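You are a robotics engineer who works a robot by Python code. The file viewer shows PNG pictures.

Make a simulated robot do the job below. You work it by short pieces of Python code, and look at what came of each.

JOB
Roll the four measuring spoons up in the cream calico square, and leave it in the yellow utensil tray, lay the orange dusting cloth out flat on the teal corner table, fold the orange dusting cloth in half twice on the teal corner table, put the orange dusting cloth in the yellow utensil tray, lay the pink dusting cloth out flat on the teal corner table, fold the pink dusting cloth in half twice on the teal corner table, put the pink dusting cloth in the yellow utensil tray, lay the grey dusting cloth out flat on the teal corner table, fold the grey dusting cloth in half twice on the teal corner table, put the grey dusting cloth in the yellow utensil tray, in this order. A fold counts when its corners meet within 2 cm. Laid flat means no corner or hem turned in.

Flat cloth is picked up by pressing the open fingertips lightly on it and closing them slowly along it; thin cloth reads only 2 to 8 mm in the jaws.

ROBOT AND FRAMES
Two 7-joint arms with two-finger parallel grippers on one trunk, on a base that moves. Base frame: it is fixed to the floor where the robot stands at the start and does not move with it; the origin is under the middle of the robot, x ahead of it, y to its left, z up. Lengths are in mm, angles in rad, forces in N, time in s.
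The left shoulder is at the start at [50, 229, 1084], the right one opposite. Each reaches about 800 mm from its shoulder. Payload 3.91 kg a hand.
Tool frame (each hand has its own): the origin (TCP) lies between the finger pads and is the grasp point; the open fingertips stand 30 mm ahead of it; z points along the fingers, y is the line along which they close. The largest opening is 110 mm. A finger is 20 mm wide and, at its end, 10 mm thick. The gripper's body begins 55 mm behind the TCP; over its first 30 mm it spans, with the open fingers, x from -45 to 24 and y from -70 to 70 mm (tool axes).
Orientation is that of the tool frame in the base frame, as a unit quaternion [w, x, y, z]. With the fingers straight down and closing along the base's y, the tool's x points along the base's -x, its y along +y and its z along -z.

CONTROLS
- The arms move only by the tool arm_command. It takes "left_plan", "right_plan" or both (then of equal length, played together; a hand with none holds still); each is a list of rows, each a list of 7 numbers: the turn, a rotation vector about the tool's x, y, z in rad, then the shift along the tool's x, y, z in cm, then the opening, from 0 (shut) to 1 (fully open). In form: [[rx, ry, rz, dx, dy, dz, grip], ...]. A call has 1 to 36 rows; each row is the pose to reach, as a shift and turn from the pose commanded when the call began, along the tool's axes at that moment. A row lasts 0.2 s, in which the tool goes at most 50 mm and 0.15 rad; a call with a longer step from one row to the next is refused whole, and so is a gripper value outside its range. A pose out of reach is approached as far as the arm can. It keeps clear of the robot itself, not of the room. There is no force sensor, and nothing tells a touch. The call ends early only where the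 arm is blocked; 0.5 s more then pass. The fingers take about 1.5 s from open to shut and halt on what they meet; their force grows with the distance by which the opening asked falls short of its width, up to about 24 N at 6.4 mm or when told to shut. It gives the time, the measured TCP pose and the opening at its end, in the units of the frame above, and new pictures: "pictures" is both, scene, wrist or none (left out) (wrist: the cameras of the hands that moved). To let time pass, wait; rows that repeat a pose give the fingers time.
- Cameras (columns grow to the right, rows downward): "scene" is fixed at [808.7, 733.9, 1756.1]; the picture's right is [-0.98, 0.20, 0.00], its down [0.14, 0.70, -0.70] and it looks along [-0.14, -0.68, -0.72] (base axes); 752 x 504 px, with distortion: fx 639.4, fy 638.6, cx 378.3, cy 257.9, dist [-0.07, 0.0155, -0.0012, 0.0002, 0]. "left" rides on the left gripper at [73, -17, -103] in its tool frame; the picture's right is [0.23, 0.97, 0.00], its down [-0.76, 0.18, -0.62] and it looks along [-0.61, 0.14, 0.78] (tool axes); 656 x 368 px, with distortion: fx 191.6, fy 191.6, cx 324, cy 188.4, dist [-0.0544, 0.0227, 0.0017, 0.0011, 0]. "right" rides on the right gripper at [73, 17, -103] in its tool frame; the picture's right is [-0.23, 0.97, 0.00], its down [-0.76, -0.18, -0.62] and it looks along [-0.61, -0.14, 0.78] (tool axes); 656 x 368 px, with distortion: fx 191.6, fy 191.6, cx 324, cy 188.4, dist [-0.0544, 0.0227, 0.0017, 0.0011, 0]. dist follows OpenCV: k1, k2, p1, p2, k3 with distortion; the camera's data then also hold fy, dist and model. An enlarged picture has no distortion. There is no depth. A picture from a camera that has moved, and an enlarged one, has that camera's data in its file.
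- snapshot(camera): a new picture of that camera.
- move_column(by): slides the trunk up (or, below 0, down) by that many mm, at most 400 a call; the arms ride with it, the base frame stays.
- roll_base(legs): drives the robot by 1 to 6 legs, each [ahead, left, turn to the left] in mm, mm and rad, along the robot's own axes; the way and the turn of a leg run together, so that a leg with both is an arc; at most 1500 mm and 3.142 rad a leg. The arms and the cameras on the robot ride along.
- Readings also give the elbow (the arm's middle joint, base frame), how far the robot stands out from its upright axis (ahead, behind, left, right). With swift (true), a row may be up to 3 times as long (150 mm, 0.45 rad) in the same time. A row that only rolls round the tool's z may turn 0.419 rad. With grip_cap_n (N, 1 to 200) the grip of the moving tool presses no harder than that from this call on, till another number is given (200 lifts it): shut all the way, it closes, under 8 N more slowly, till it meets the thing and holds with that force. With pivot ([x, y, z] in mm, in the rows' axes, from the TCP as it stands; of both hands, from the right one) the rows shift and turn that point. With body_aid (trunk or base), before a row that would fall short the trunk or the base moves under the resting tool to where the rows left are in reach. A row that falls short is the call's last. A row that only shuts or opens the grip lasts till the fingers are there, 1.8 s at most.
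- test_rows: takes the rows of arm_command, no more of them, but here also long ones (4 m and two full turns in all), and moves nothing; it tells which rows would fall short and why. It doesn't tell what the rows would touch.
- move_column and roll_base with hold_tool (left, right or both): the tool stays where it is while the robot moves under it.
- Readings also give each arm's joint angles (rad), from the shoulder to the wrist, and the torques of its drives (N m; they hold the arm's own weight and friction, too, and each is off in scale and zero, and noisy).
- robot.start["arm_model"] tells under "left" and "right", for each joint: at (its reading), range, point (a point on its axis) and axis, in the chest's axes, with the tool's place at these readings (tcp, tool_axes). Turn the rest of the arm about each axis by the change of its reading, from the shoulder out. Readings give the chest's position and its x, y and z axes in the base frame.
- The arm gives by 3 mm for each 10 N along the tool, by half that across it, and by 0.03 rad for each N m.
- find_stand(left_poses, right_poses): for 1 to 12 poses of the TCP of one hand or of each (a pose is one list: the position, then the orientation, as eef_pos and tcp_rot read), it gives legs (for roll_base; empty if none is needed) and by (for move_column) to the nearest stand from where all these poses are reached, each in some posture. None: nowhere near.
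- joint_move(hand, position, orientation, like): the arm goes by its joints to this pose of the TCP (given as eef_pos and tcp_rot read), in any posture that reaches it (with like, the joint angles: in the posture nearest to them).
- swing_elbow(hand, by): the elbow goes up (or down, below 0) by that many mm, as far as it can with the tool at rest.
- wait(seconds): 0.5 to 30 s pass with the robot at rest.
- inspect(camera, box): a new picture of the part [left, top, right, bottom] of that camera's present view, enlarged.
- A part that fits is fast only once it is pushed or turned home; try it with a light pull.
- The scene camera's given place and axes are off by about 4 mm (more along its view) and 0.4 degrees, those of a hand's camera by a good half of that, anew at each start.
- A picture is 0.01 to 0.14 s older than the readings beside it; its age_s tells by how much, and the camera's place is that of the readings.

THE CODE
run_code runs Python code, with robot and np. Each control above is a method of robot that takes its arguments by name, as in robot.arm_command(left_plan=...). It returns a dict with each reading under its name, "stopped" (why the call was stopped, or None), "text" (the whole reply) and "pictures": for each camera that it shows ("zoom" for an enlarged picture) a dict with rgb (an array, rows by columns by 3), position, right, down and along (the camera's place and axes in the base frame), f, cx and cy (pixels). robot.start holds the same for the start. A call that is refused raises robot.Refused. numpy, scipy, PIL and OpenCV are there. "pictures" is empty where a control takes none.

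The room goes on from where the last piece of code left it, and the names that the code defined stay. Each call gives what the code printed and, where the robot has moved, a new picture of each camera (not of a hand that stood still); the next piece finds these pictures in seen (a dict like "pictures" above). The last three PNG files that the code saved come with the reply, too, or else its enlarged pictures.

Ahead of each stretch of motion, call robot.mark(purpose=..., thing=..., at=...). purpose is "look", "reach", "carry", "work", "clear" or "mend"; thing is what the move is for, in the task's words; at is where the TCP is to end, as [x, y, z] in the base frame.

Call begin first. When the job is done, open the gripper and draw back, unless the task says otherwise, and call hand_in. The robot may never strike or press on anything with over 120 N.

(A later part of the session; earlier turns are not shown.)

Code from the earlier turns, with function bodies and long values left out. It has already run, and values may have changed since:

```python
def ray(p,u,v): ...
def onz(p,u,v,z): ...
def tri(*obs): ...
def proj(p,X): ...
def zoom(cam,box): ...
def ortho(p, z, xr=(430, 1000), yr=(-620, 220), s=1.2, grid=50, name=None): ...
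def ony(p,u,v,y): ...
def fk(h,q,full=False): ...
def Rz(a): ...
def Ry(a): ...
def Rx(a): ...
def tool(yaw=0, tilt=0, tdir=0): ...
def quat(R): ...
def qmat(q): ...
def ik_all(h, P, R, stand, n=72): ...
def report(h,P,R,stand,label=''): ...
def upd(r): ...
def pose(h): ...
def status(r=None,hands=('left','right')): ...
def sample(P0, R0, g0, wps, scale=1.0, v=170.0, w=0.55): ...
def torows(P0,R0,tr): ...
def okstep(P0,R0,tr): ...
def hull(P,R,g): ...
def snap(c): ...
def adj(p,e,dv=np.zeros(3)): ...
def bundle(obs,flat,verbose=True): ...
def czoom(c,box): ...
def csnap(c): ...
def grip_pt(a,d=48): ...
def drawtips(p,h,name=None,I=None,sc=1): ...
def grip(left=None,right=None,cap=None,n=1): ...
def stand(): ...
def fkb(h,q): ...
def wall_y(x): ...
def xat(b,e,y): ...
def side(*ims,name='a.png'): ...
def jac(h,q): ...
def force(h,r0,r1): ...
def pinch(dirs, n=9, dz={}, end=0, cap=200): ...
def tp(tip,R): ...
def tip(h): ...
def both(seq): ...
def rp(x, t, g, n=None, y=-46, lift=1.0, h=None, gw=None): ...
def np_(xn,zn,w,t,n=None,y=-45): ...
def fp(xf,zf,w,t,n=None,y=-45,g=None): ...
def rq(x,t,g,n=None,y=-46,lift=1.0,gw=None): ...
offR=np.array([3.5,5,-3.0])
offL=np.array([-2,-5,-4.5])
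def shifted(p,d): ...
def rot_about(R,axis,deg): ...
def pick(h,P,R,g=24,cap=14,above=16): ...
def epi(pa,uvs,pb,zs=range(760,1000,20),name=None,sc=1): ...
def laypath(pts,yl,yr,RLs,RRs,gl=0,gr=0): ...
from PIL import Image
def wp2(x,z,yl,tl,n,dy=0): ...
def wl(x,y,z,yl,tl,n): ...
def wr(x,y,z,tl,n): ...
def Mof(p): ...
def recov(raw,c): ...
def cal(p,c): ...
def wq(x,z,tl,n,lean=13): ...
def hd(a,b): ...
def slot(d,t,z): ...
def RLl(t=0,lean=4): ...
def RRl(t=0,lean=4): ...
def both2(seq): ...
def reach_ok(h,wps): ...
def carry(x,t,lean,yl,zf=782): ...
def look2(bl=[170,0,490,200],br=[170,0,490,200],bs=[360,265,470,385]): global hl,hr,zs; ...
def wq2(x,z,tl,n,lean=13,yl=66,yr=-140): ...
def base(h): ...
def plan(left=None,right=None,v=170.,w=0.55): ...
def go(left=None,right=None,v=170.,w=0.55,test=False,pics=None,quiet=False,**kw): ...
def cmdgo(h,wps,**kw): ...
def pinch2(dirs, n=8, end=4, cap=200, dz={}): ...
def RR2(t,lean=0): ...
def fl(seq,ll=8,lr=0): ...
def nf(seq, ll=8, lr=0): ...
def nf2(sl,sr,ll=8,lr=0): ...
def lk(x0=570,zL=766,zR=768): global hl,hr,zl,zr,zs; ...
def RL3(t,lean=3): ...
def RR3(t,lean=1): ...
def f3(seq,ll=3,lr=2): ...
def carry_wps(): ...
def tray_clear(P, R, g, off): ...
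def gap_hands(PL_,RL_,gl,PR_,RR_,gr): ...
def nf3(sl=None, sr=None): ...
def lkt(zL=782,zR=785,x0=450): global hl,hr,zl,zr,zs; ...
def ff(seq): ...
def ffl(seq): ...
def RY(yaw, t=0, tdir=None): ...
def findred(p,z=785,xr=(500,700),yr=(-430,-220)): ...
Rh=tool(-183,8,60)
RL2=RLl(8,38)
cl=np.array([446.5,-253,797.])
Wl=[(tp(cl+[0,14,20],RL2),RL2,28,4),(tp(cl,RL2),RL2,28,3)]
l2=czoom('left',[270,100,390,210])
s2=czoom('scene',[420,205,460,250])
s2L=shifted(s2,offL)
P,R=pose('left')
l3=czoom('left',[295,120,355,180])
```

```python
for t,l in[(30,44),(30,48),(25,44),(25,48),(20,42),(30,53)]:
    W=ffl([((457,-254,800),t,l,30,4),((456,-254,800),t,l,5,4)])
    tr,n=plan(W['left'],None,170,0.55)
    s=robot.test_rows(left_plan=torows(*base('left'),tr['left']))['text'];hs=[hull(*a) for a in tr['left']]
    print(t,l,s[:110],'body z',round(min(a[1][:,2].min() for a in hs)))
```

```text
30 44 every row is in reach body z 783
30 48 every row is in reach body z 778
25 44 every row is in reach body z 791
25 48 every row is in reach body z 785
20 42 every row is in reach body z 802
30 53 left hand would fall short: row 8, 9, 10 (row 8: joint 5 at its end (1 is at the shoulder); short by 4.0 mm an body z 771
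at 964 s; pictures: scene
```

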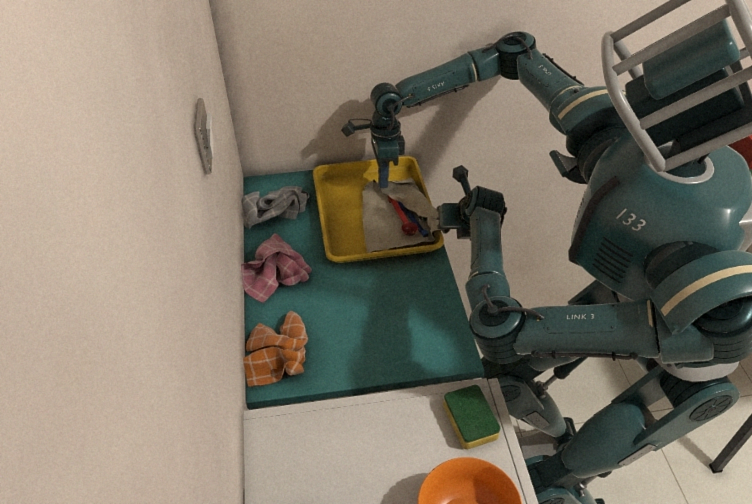

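```python
W=ffl([((456.5,-255,799.5),30,44,32,6)])
r=go(**W,quiet=True)
l0=czoom('left',[270,100,390,210])
r=go(**ffl([((455,-255,799),30,44,16,3),((455,-255,799),30,44,5,3)]),quiet=True,grip_cap_n=200)
r=grip(left=0,cap=5)
l2=czoom('left',[270,100,390,210]);side(l0['rgb'],l2['rgb'],name='a.png');s2=czoom('scene',[410,195,465,255]);Image.fromarray(s2['rgb']).save('z.png')
```

```text
widths 0.0 1.8 None
at 967 s; pictures: scene, left, a.png, z.png
```

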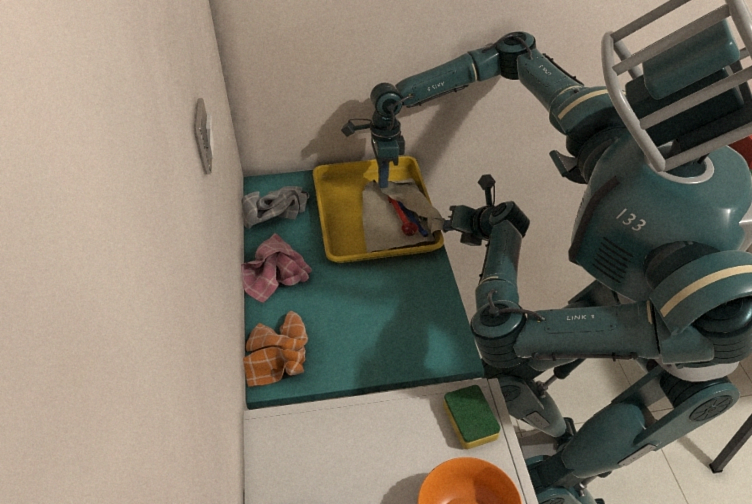

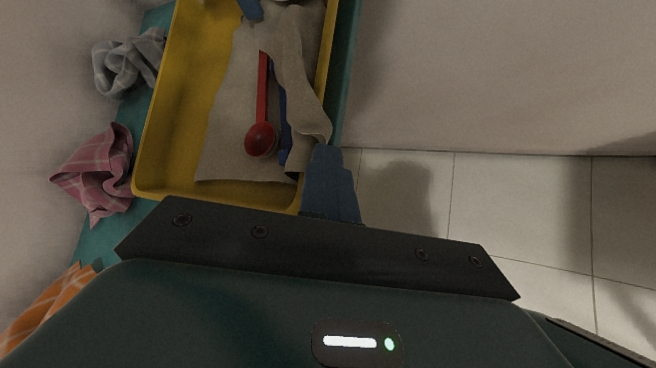

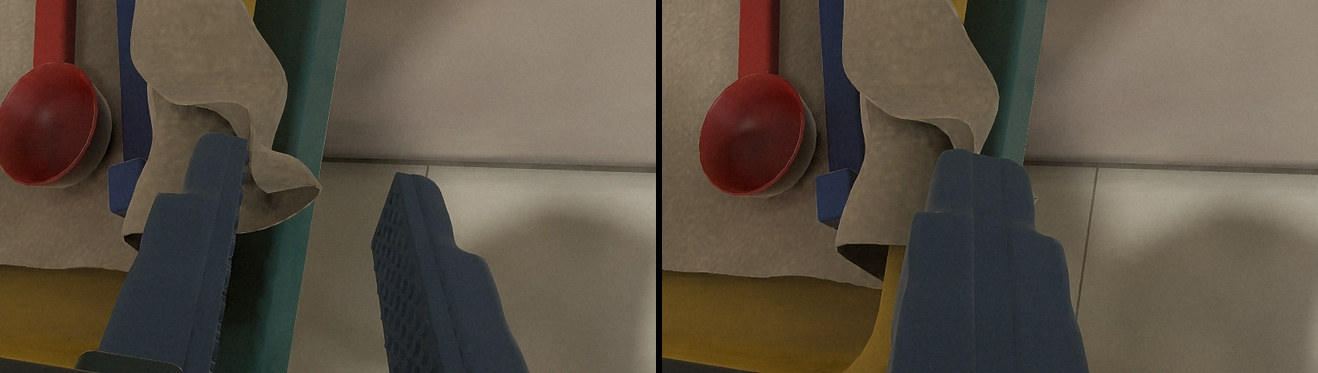

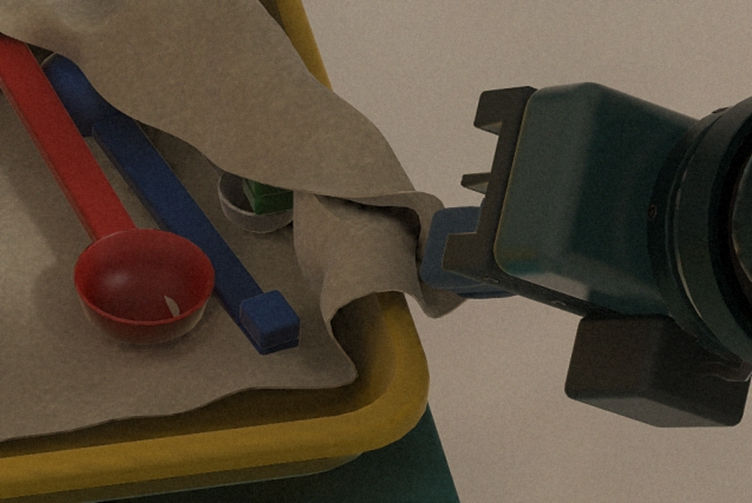

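```python
robot.mark(purpose='mend',thing='cream calico square',at=[447,-247,821])
W=ffl([((461,-252,801.5),24,44,20,4),((462,-267,799.5),20,44,20,4)])
if go(**W,test=True):
    r=go(**W,grip_cap_n=200)
l0=czoom('left',[270,100,390,210]);s2=czoom('scene',[410,195,465,255]);side(l0['rgb'],s2['rgb'],name='a.png')
```

```text
left rows 8 min tip z 783 body z 790 max x 513 y -275..-103
every row is in reach
t 969.4 stopped: None
  left [444.9, -245.1, 816.4] z [ 0.2  -0.71 -0.68] x [-0.28 -0.7   0.65] w 20.0 elb [497. 176. 964.] q [ 1.15 -0.35 -1.74  1.5  -2.56  0.91  0.39]
at 969 s; pictures: scene, left, a.png
```

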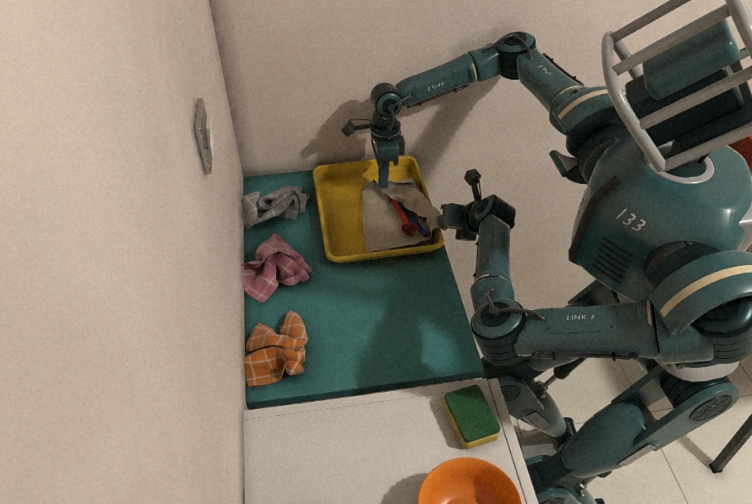

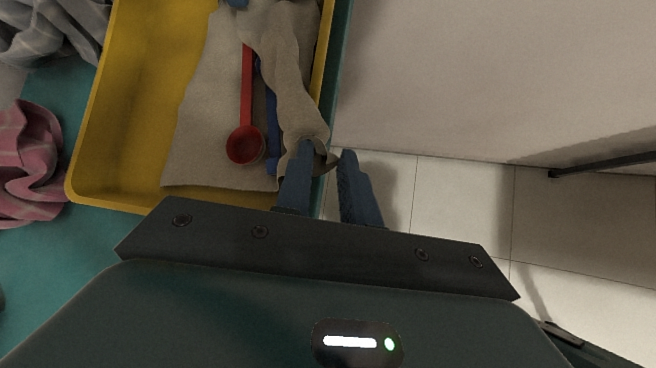

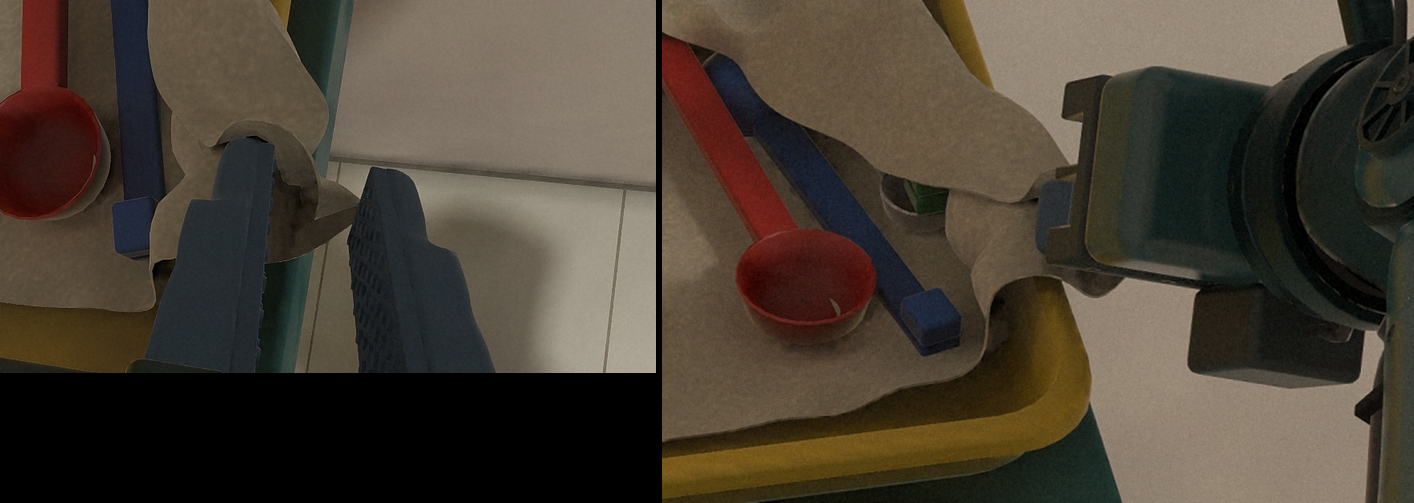

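```python
r=go(**ffl([((459,-267,798.5),20,44,11,2),((456,-267,797.5),20,44,4.5,2)]),quiet=True,grip_cap_n=200)
r=grip(left=0,cap=5)
if r['left_width']>0.8:
    r=go(**ffl([((458,-258,818),18,42,0,3)]))
l0=czoom('left',[250,90,410,220]);s2=czoom('scene',[410,195,465,255]);side(l0['rgb'],s2['rgb'],name='a.png')
```

```text
widths 1.8 1.8 None
t 973.5 stopped: None
  left [450.2, -236.6, 839.7] z [ 0.18 -0.68 -0.71] x [-0.25 -0.73  0.64] w 1.8 elb [507. 179. 984.] q [ 1.22 -0.34 -1.69  1.54 -2.44  0.96  0.37]
at 974 s; pictures: scene, left, a.png
```

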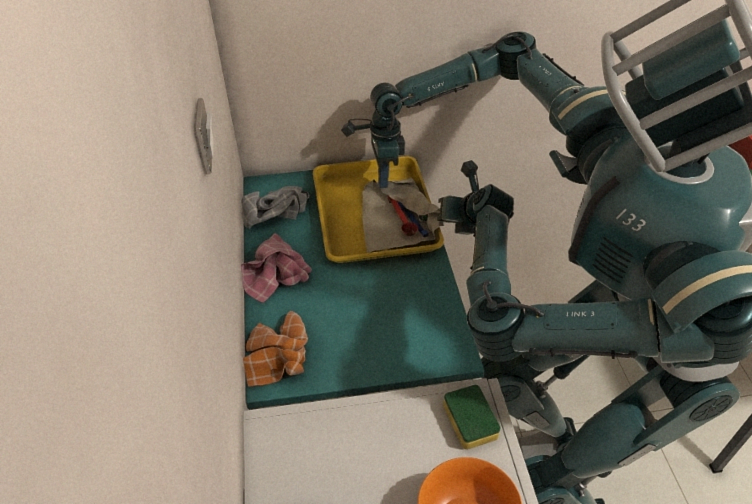

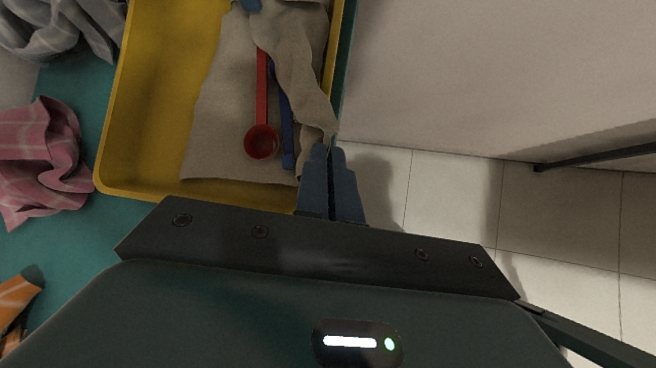

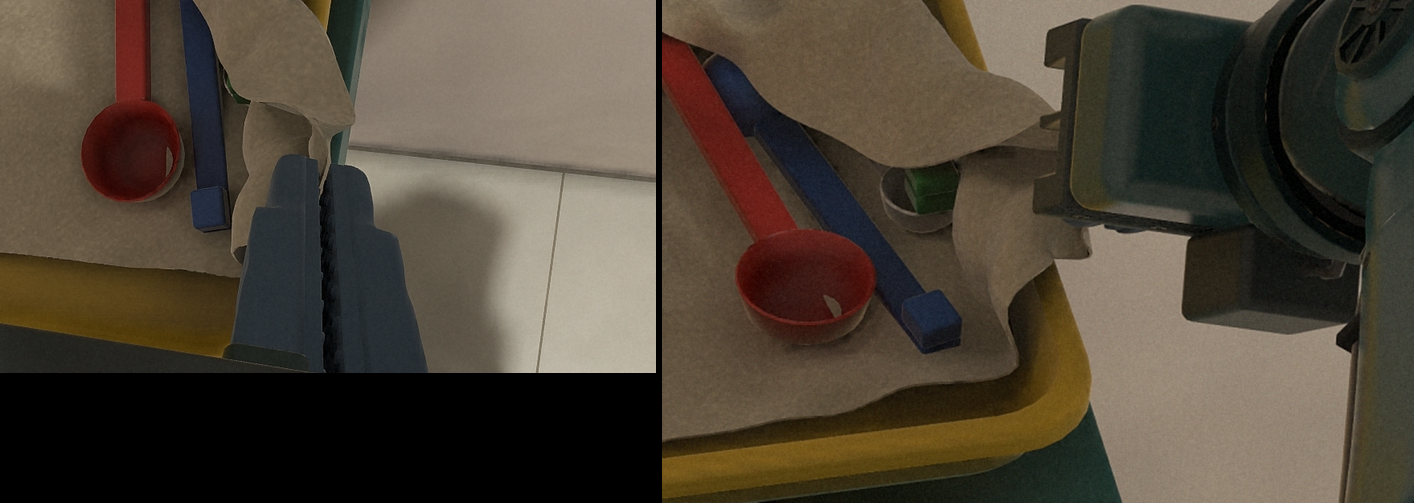

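```python
robot.mark(purpose='work',thing='cream calico square',at=[560,-235,813])
W=ffl([((470,-252,843),14,40,0,3),((505,-250,848),10,38,0,3),((545,-251,824),10,37,0,4),((564,-253,792),10,37,0,4)])
print([gap_hands(w[0],w[1],0,*pose('right'),0)[0] for w in W['left']])
if go(**W,test=True): r=go(**W)
l0=czoom('left',[220,0,440,200]);zr=czoom('right',[140,60,440,250]);side(l0['rgb'],zr['rgb'],name='a.png')
zs=czoom('scene',[375,160,455,255]);Image.fromarray(zs['rgb']).save('z.png')
```

```text
[115.6, 108.9, 117.6, 119.3]
left rows 14 min tip z 784 body z 820 max x 631 y -264..-110
every row is in reach
t 976.9 stopped: None
  left [559.4, -234.6, 815.2] z [ 0.1  -0.61 -0.79] x [-0.15 -0.79  0.59] w 1.8 elb [507. 179. 986.] q [ 1.22 -0.34 -1.59  1.13 -2.    0.87 -0.13]
at 977 s; pictures: scene, left, a.png, z.png
```

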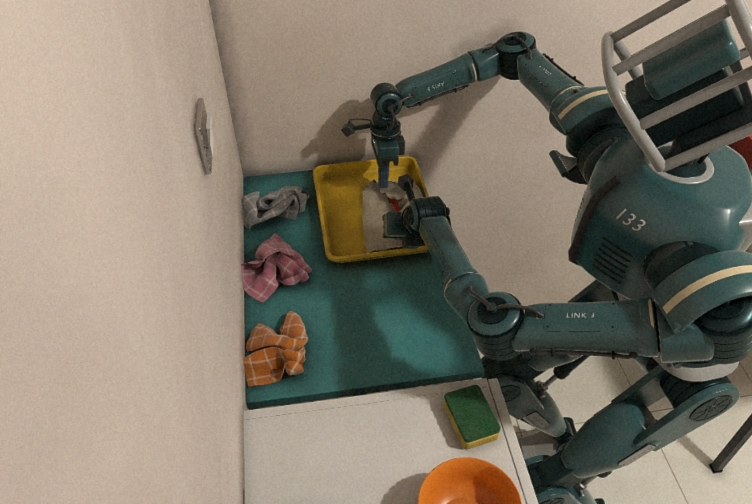

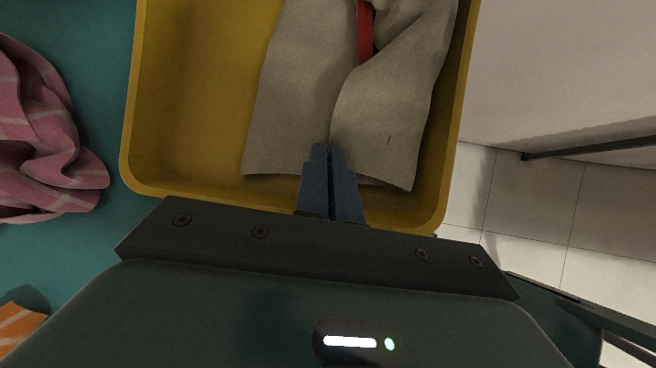

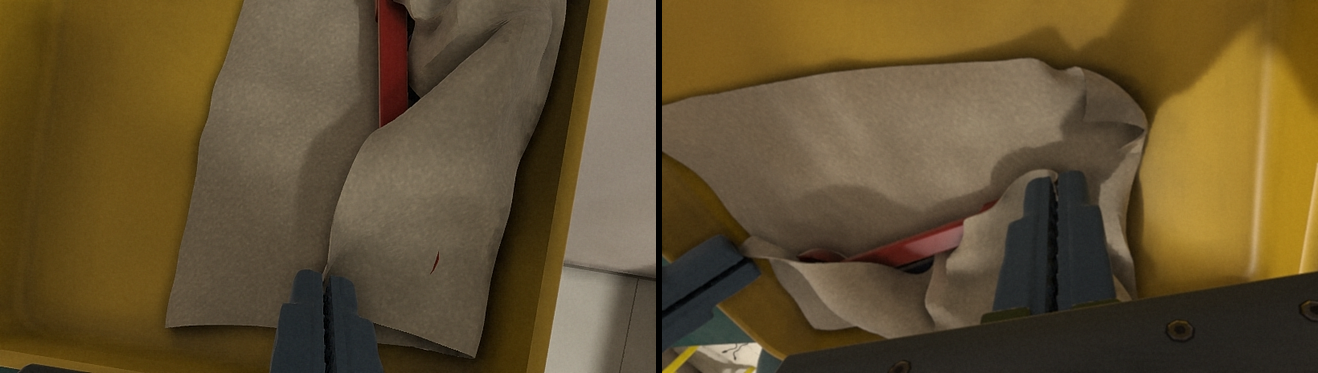

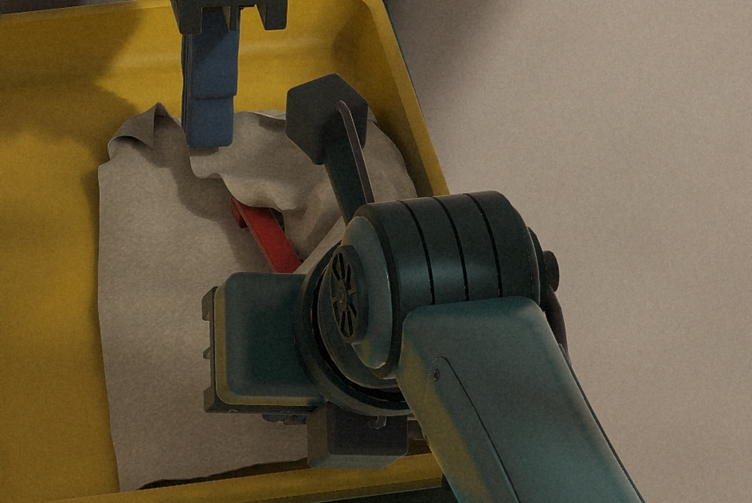

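```python
robot.mark(purpose='work',thing='cream calico square',at=[566,-445,828])
W=ffl([((560,-250,802),10,37,0,2),((563,-244,806),10,36,0,3)])
Wr=[(tp([564,-433,800],Rh),Rh,0,2),(tp([567,-443,804],Rh),Rh,0,3)]
if go(right=Wr,**W,test=True): r=go(right=Wr,**W)
l0=czoom('left',[220,0,440,200]);zr=czoom('right',[140,60,440,250]);side(l0['rgb'],zr['rgb'],name='a.png')
zs=czoom('scene',[375,160,455,255]);Image.fromarray(zs['rgb']).save('z.png')
```

```text
left rows 5 min tip z 789 body z 825 max x 629 y -260..-109
right rows 5 min tip z 792 body z 867 max x 652 y -533..-368
every row is in reach
t 978.3 stopped: None
  left [558.8, -226.2, 830.0] z [ 0.11 -0.6  -0.8 ] x [-0.15 -0.8   0.58] w 1.8 elb [514. 187. 994.] q [ 1.25 -0.31 -1.57  1.2  -2.01  0.91 -0.09]
  right [564.1, -446.2, 833.6] z [ 0.07  0.13 -0.99] x [ 1.   -0.05  0.06] w 1.8 elb [ 256. -455. 1078.] q [ 1.46  1.49 -1.65  1.55 -1.45  1.31  0.04]
at 978 s; pictures: scene, right, left, a.png, z.png
```

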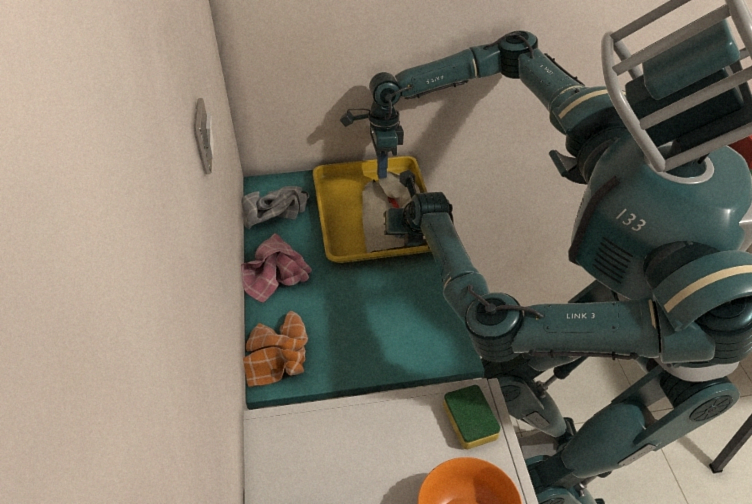

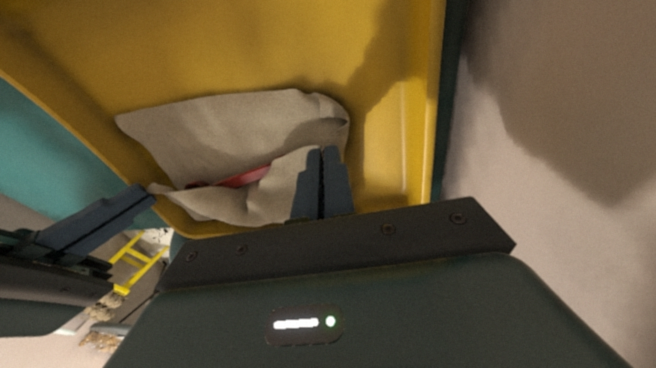

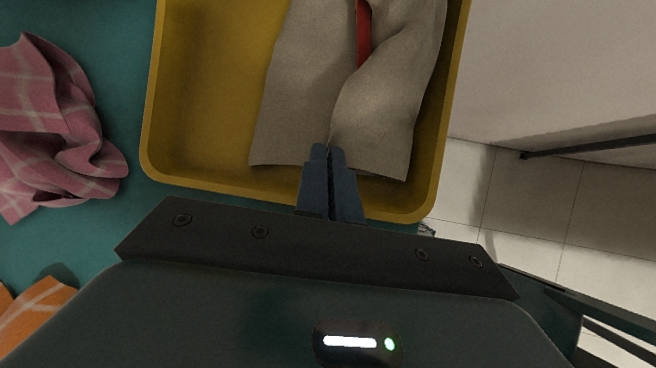

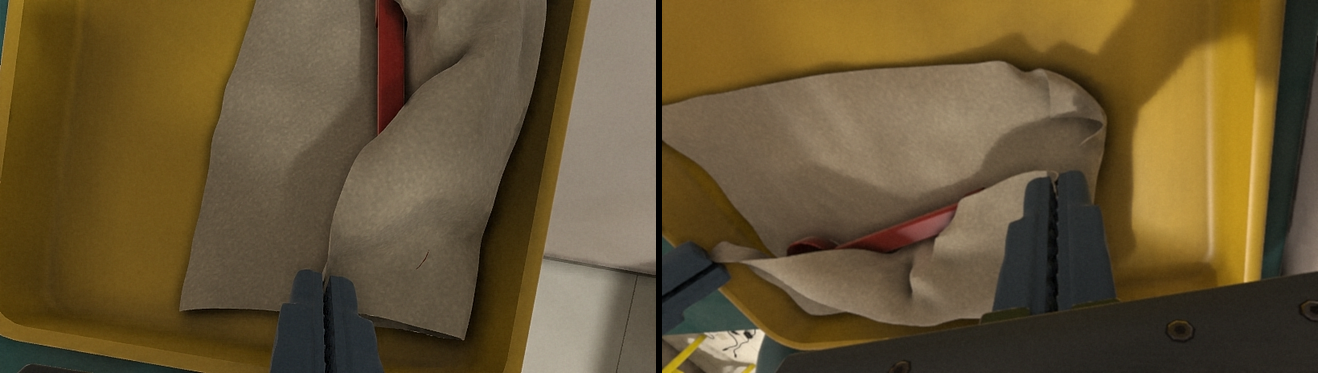

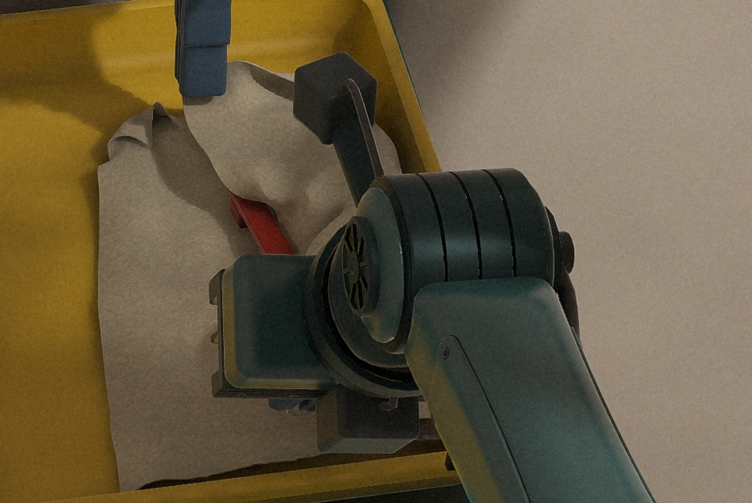

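```python
robot.mark(purpose='work',thing='cream calico square',at=[538,-446,866])
Rk=tool(-183,3,0)
W=ffl([((552,-242,822),10,36,0,2),((536,-238,838),10,35,0,3)])
Wr=[(tp([555,-444,820],Rk),Rk,0,2),(tp([538,-447,836],Rk),Rk,0,3)]
if go(right=Wr,**W,test=True): r=go(right=Wr,**W)
l0=czoom('left',[220,0,440,200]);zr=czoom('right',[140,60,440,250]);side(l0['rgb'],zr['rgb'],name='a.png')
zs=czoom('scene',[375,150,455,255]);Image.fromarray(zs['rgb']).save('z.png')
```

```text
left rows 5 min tip z 806 body z 843 max x 625 y -252..-105
right rows 5 min tip z 810 body z 889 max x 648 y -523..-372
every row is in reach
t 979.6 stopped: None
  left [531.4, -219.8, 862.3] z [ 0.1  -0.58 -0.8 ] x [-0.14 -0.81  0.57] w 1.8 elb [ 521.  192. 1010.] q [ 1.31 -0.29 -1.55  1.34 -2.02  1.    0.04]
  right [535.7, -446.0, 866.1] z [ 0.05  0.   -1.  ] x [ 1.   -0.05  0.05] w 1.8 elb [ 227. -456. 1083.] q [ 1.51  1.59 -1.6   1.73 -1.59  1.43  0.15]
at 980 s; pictures: scene, right, left, a.png, z.png
```

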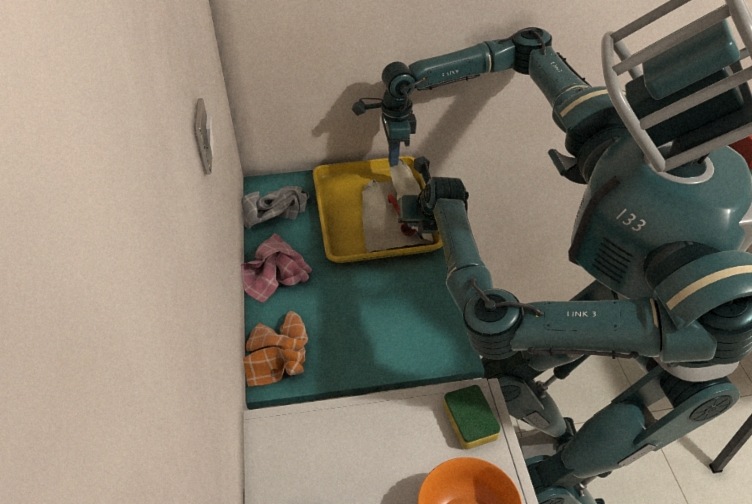

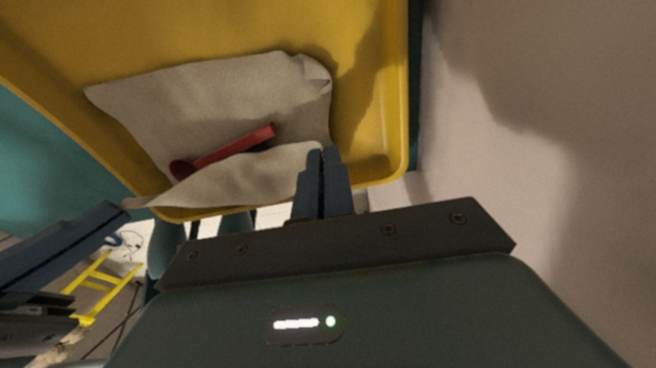

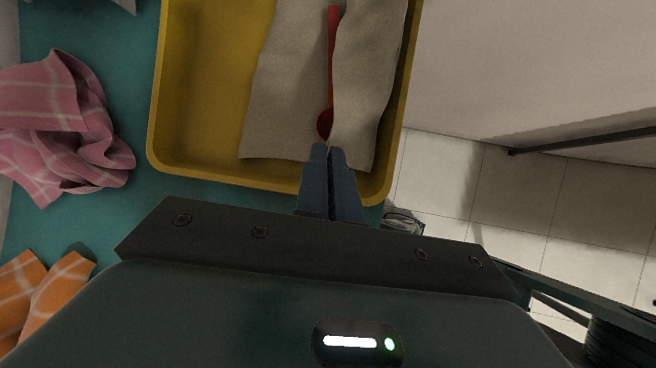

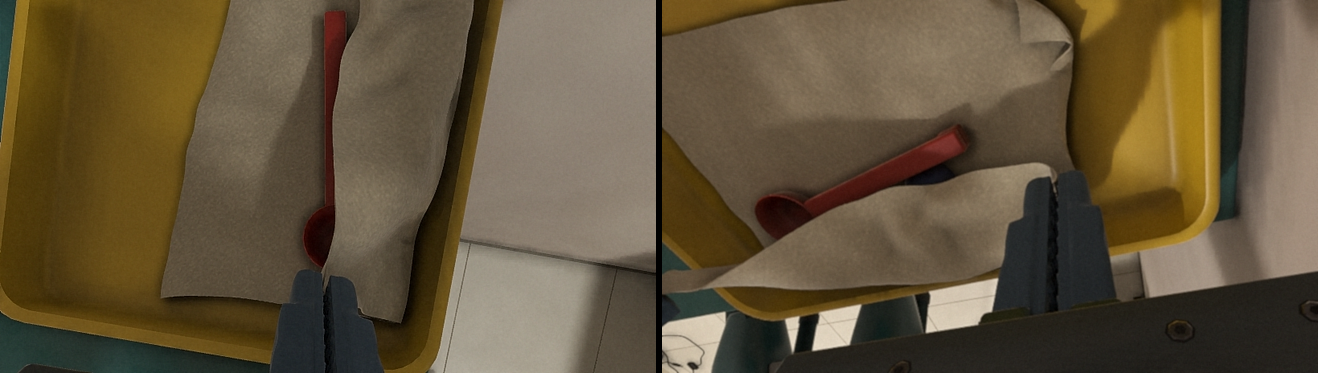

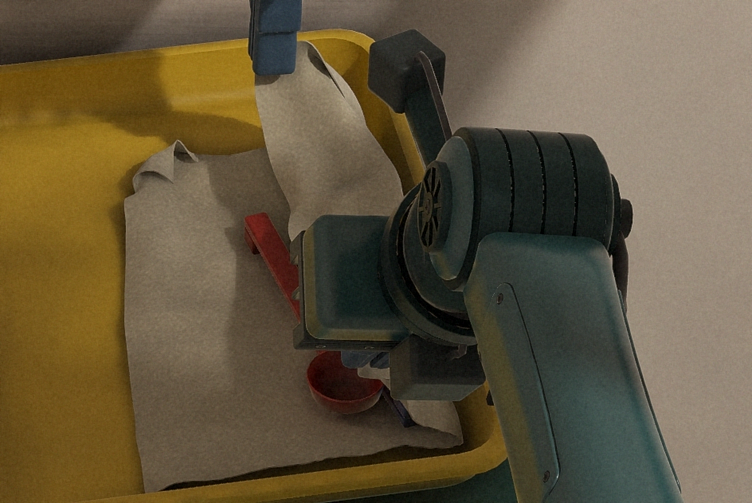

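```python
robot.mark(purpose='work',thing='cream calico square',at=[572,-444,818])
W=ffl([((556,-239,826),10,36,0,2),((567,-240,812),10,36,0,2),((568,-243,788),10,36,0,3)])
Wr=[(tp([560,-447,827],Rk),Rk,0,2),(tp([573,-447,814],Rk),Rk,0,2),(tp([575,-444,788],Rk),Rk,0,3)]
print(tray_clear(W['left'][-1][0],W['left'][-1][1],20,offL+np.array([-12,0,0])))
if go(right=Wr,**W,test=True): r=go(right=Wr,**W)
l0=czoom('left',[220,0,440,200]);zr=czoom('right',[140,60,440,250]);side(l0['rgb'],zr['rgb'],name='a.png')
zs=czoom('scene',[375,160,455,255]);Image.fromarray(zs['rgb']).save('z.png')
```

```text
(13.2, array([ 564., -229.,  783.]))
left rows 7 min tip z 780 body z 818 max x 634 y -252..-104
right rows 7 min tip z 787 body z 870 max x 662 y -518..-372
every row is in reach
t 981.4 stopped: None
  left [563.2, -225.1, 811.5] z [ 0.1  -0.59 -0.8 ] x [-0.14 -0.8   0.58] w 1.8 elb [510. 185. 986.] q [ 1.23 -0.32 -1.59  1.15 -2.    0.88 -0.12]
  right [572.9, -443.4, 817.1] z [ 0.05  0.   -1.  ] x [ 1.   -0.05  0.05] w 1.8 elb [ 270. -453. 1074.] q [ 1.41  1.44 -1.64  1.58 -1.6   1.3   0.15]
at 981 s; pictures: scene, right, left, a.png, z.png
```

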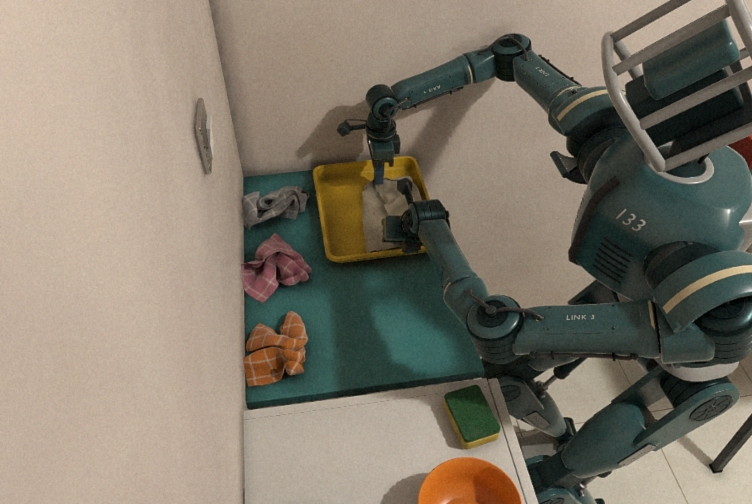

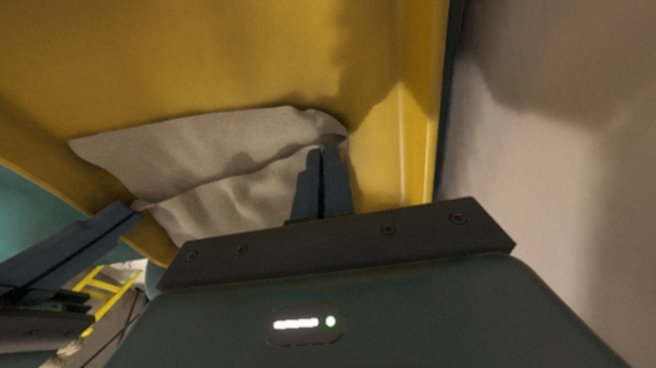

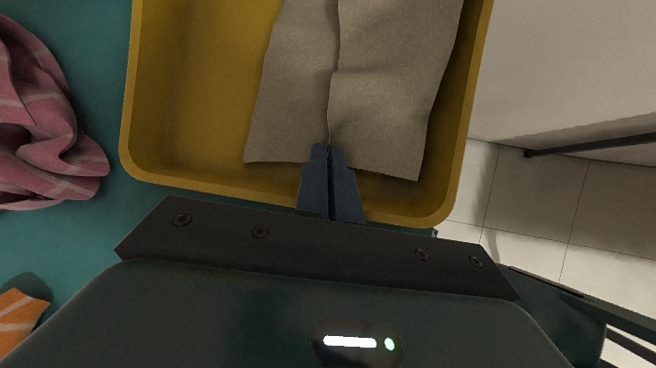

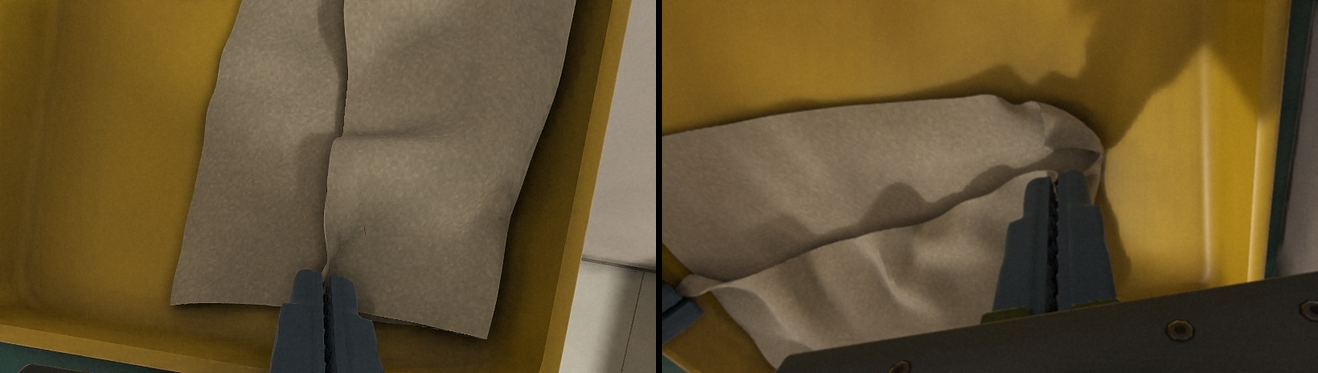

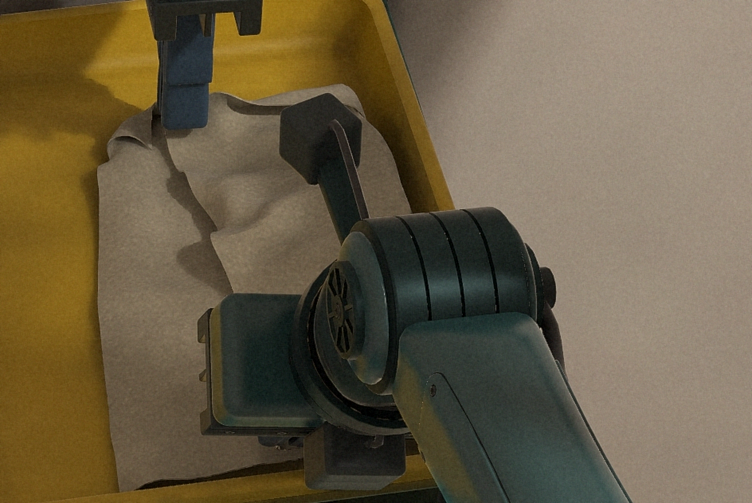

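```python
robot.mark(purpose='work',thing='cream calico square',at=[551,-446,803])
W=ffl([((568,-240,778),10,36,0,2),((556,-239,776.5),10,36,0,3),((545,-239,776.5),10,36,0,3)])
Rk0=tool(-183)
Wr=[(tp([575,-447,774],Rk0),Rk0,0,2),(tp([562,-447,772.5],Rk0),Rk0,0,3),(tp([550,-447,772.5],Rk0),Rk0,0,3)]
print(tray_clear(W['left'][-1][0],W['left'][-1][1],20,offL+np.array([-12,0,0])))
if go(right=Wr,**W,test=True): r=go(right=Wr,**W)
l0=czoom('left',[220,0,440,200]);zr=czoom('right',[140,60,440,250]);side(l0['rgb'],zr['rgb'],name='a.png')
zs=czoom('scene',[375,160,455,255]);Image.fromarray(zs['rgb']).save('z.png')
```

```text
(1.7, array([ 541., -225.,  772.]))
left rows 8 min tip z 769 body z 806 max x 634 y -250..-104
right rows 8 min tip z 772 body z 858 max x 669 y -518..-373
every row is in reach
t 983.4 stopped: None
  left [540.2, -220.8, 800.7] z [ 0.1  -0.59 -0.8 ] x [-0.15 -0.8   0.58] w 1.8 elb [510. 191. 979.] q [ 1.2  -0.3  -1.63  1.24 -2.08  0.87 -0.03]
  right [550.0, -446.0, 803.0] z [-0. -0. -1.] x [ 1.   -0.05  0.  ] w 1.8 elb [ 261. -454. 1076.] q [ 1.43  1.47 -1.71  1.61 -1.6   1.29  0.15]
at 984 s; pictures: scene, right, left, a.png, z.png
```

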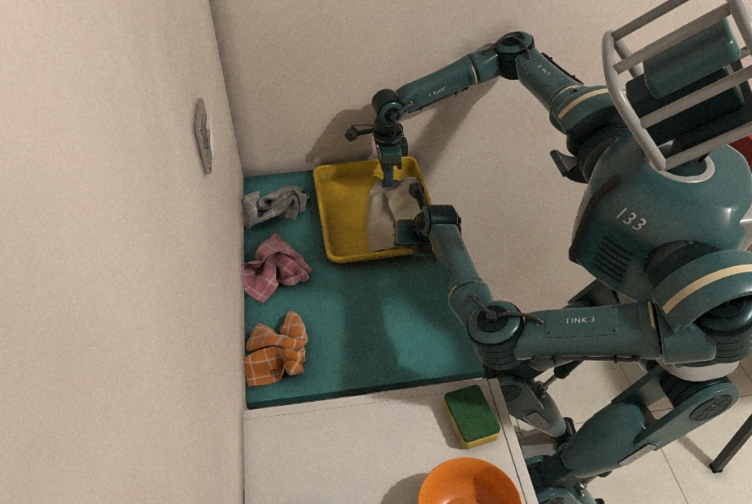

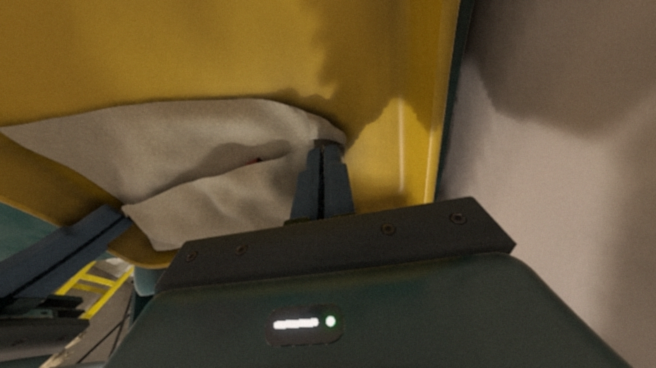

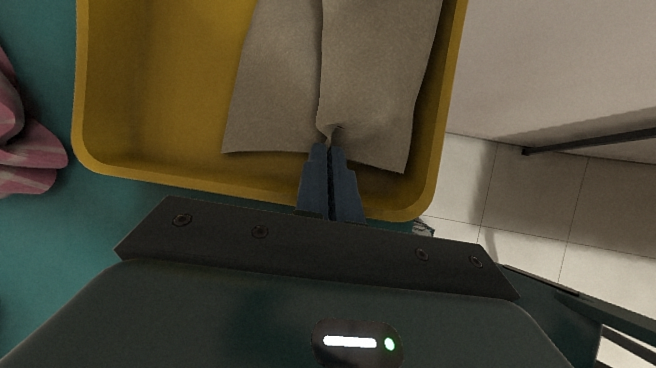

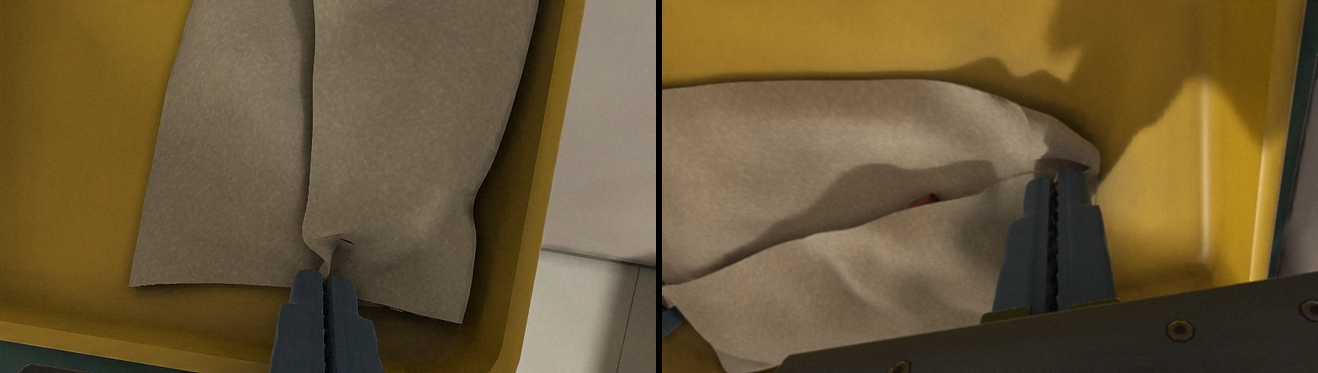

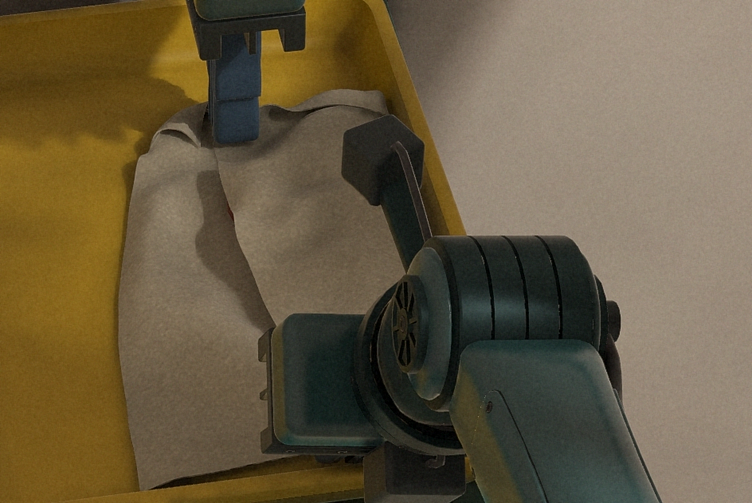

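```python
robot.mark(purpose='clear',thing='cream calico square',at=[575,-435,850])
W=ffl([((558,-240,777),10,36,0,3),((566,-240,777),10,36,16,3),((570,-228,800),10,36,22,3),((585,-205,835),12,34,24,3)])
Wr=[(tp([564,-447,773],Rk0),Rk0,0,3),(tp([564,-448,774],Rk0),Rk0,18,3),(tp([566,-447,798],Rk0),Rk0,22,3),(tp([580,-440,822],Rk0),Rk0,26,3)]
if go(right=Wr,**W,test=True): r=go(right=Wr,**W,grip_cap_n=200)
l0=czoom('left',[220,0,440,200]);zr=czoom('right',[160,40,440,250]);side(l0['rgb'],zr['rgb'],name='a.png')
zs=czoom('scene',[365,160,445,255]);Image.fromarray(zs['rgb']).save('z.png')
```

```text
left rows 12 min tip z 767 body z 805 max x 637 y -249..-73
right rows 12 min tip z 773 body z 858 max x 674 y -519..-368
every row is in reach
t 987.3 stopped: None
  left [567.7, -186.2, 857.1] z [ 0.14 -0.57 -0.81] x [-0.16 -0.82  0.55] w 23.0 elb [ 532.  222. 1012.] q [ 1.32 -0.19 -1.56  1.38 -2.01  0.98 -0.03]
  right [579.8, -438.6, 851.7] z [-0.  0. -1.] x [ 1.   -0.05 -0.  ] w 26.2 elb [ 282. -451. 1080.] q [ 1.5   1.41 -1.63  1.56 -1.58  1.45  0.16]
at 987 s; pictures: scene, right, left, a.png, z.png
```

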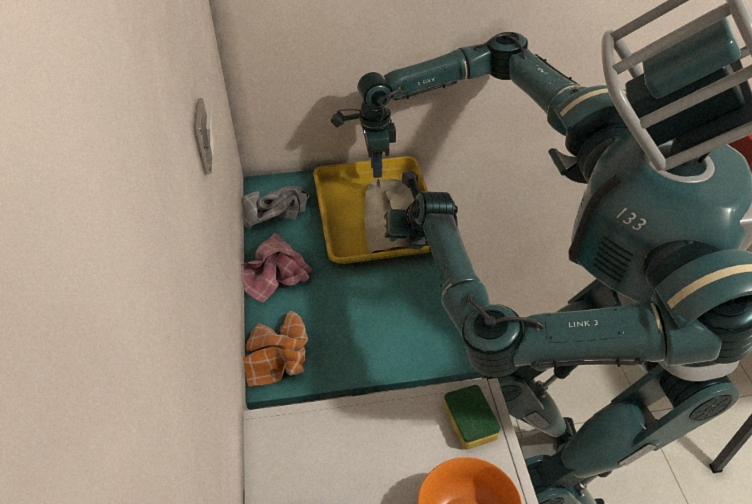

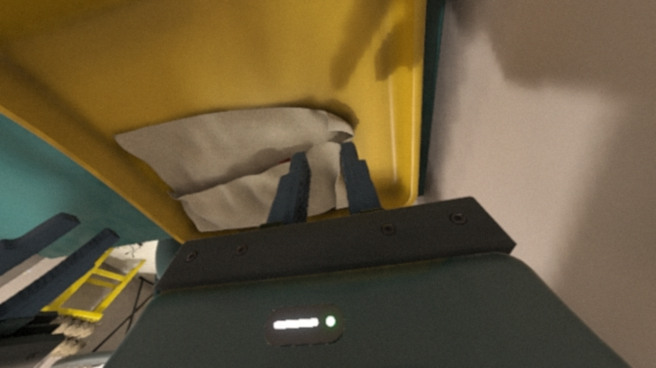

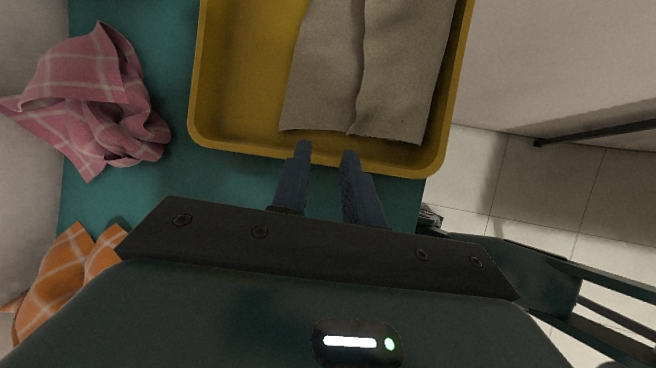

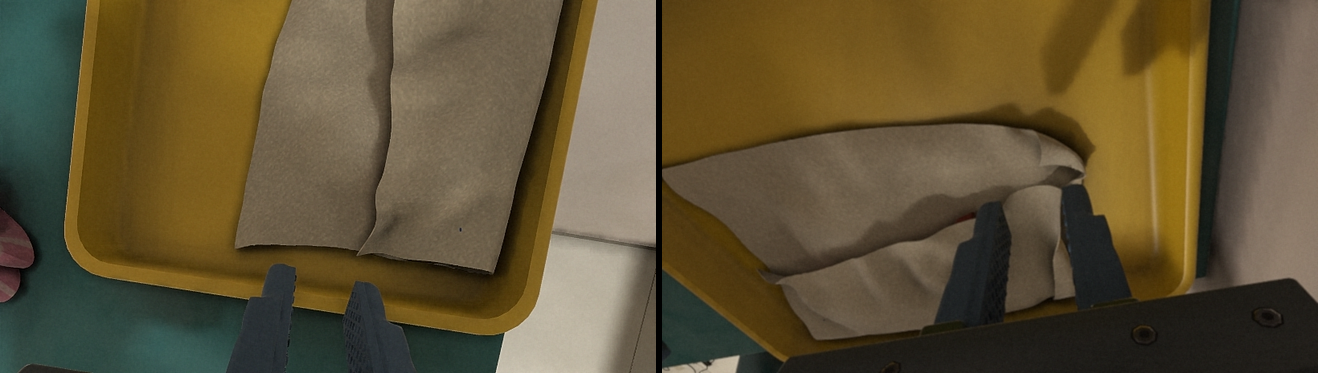

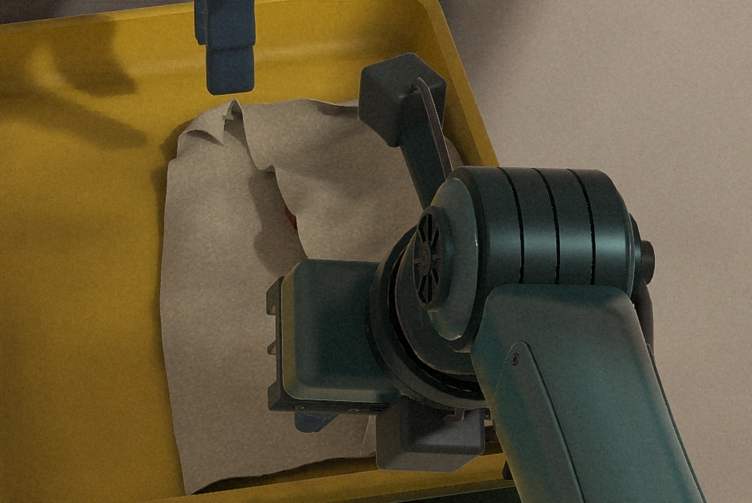

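```python
r3=czoom('right',[285,85,375,165]);s3=czoom('scene',[360,170,400,205]);side(r3['rgb'],s3['rgb'],name='a.png')
hr=csnap('right');hl=csnap('left');zsS=shifted(zs,offR)
side(ortho(hr,778,(460,660),(-480,-330),3.4,grid=10),ortho(shifted(hl,offR-offL),778,(460,660),(-370,-200),3.4,grid=10),name='b.png')
ortho(zsS,778,(460,660),(-480,-200),3.4,grid=10,name='z.png')
```

```text
at 987 s; pictures: a.png, b.png, z.png
```

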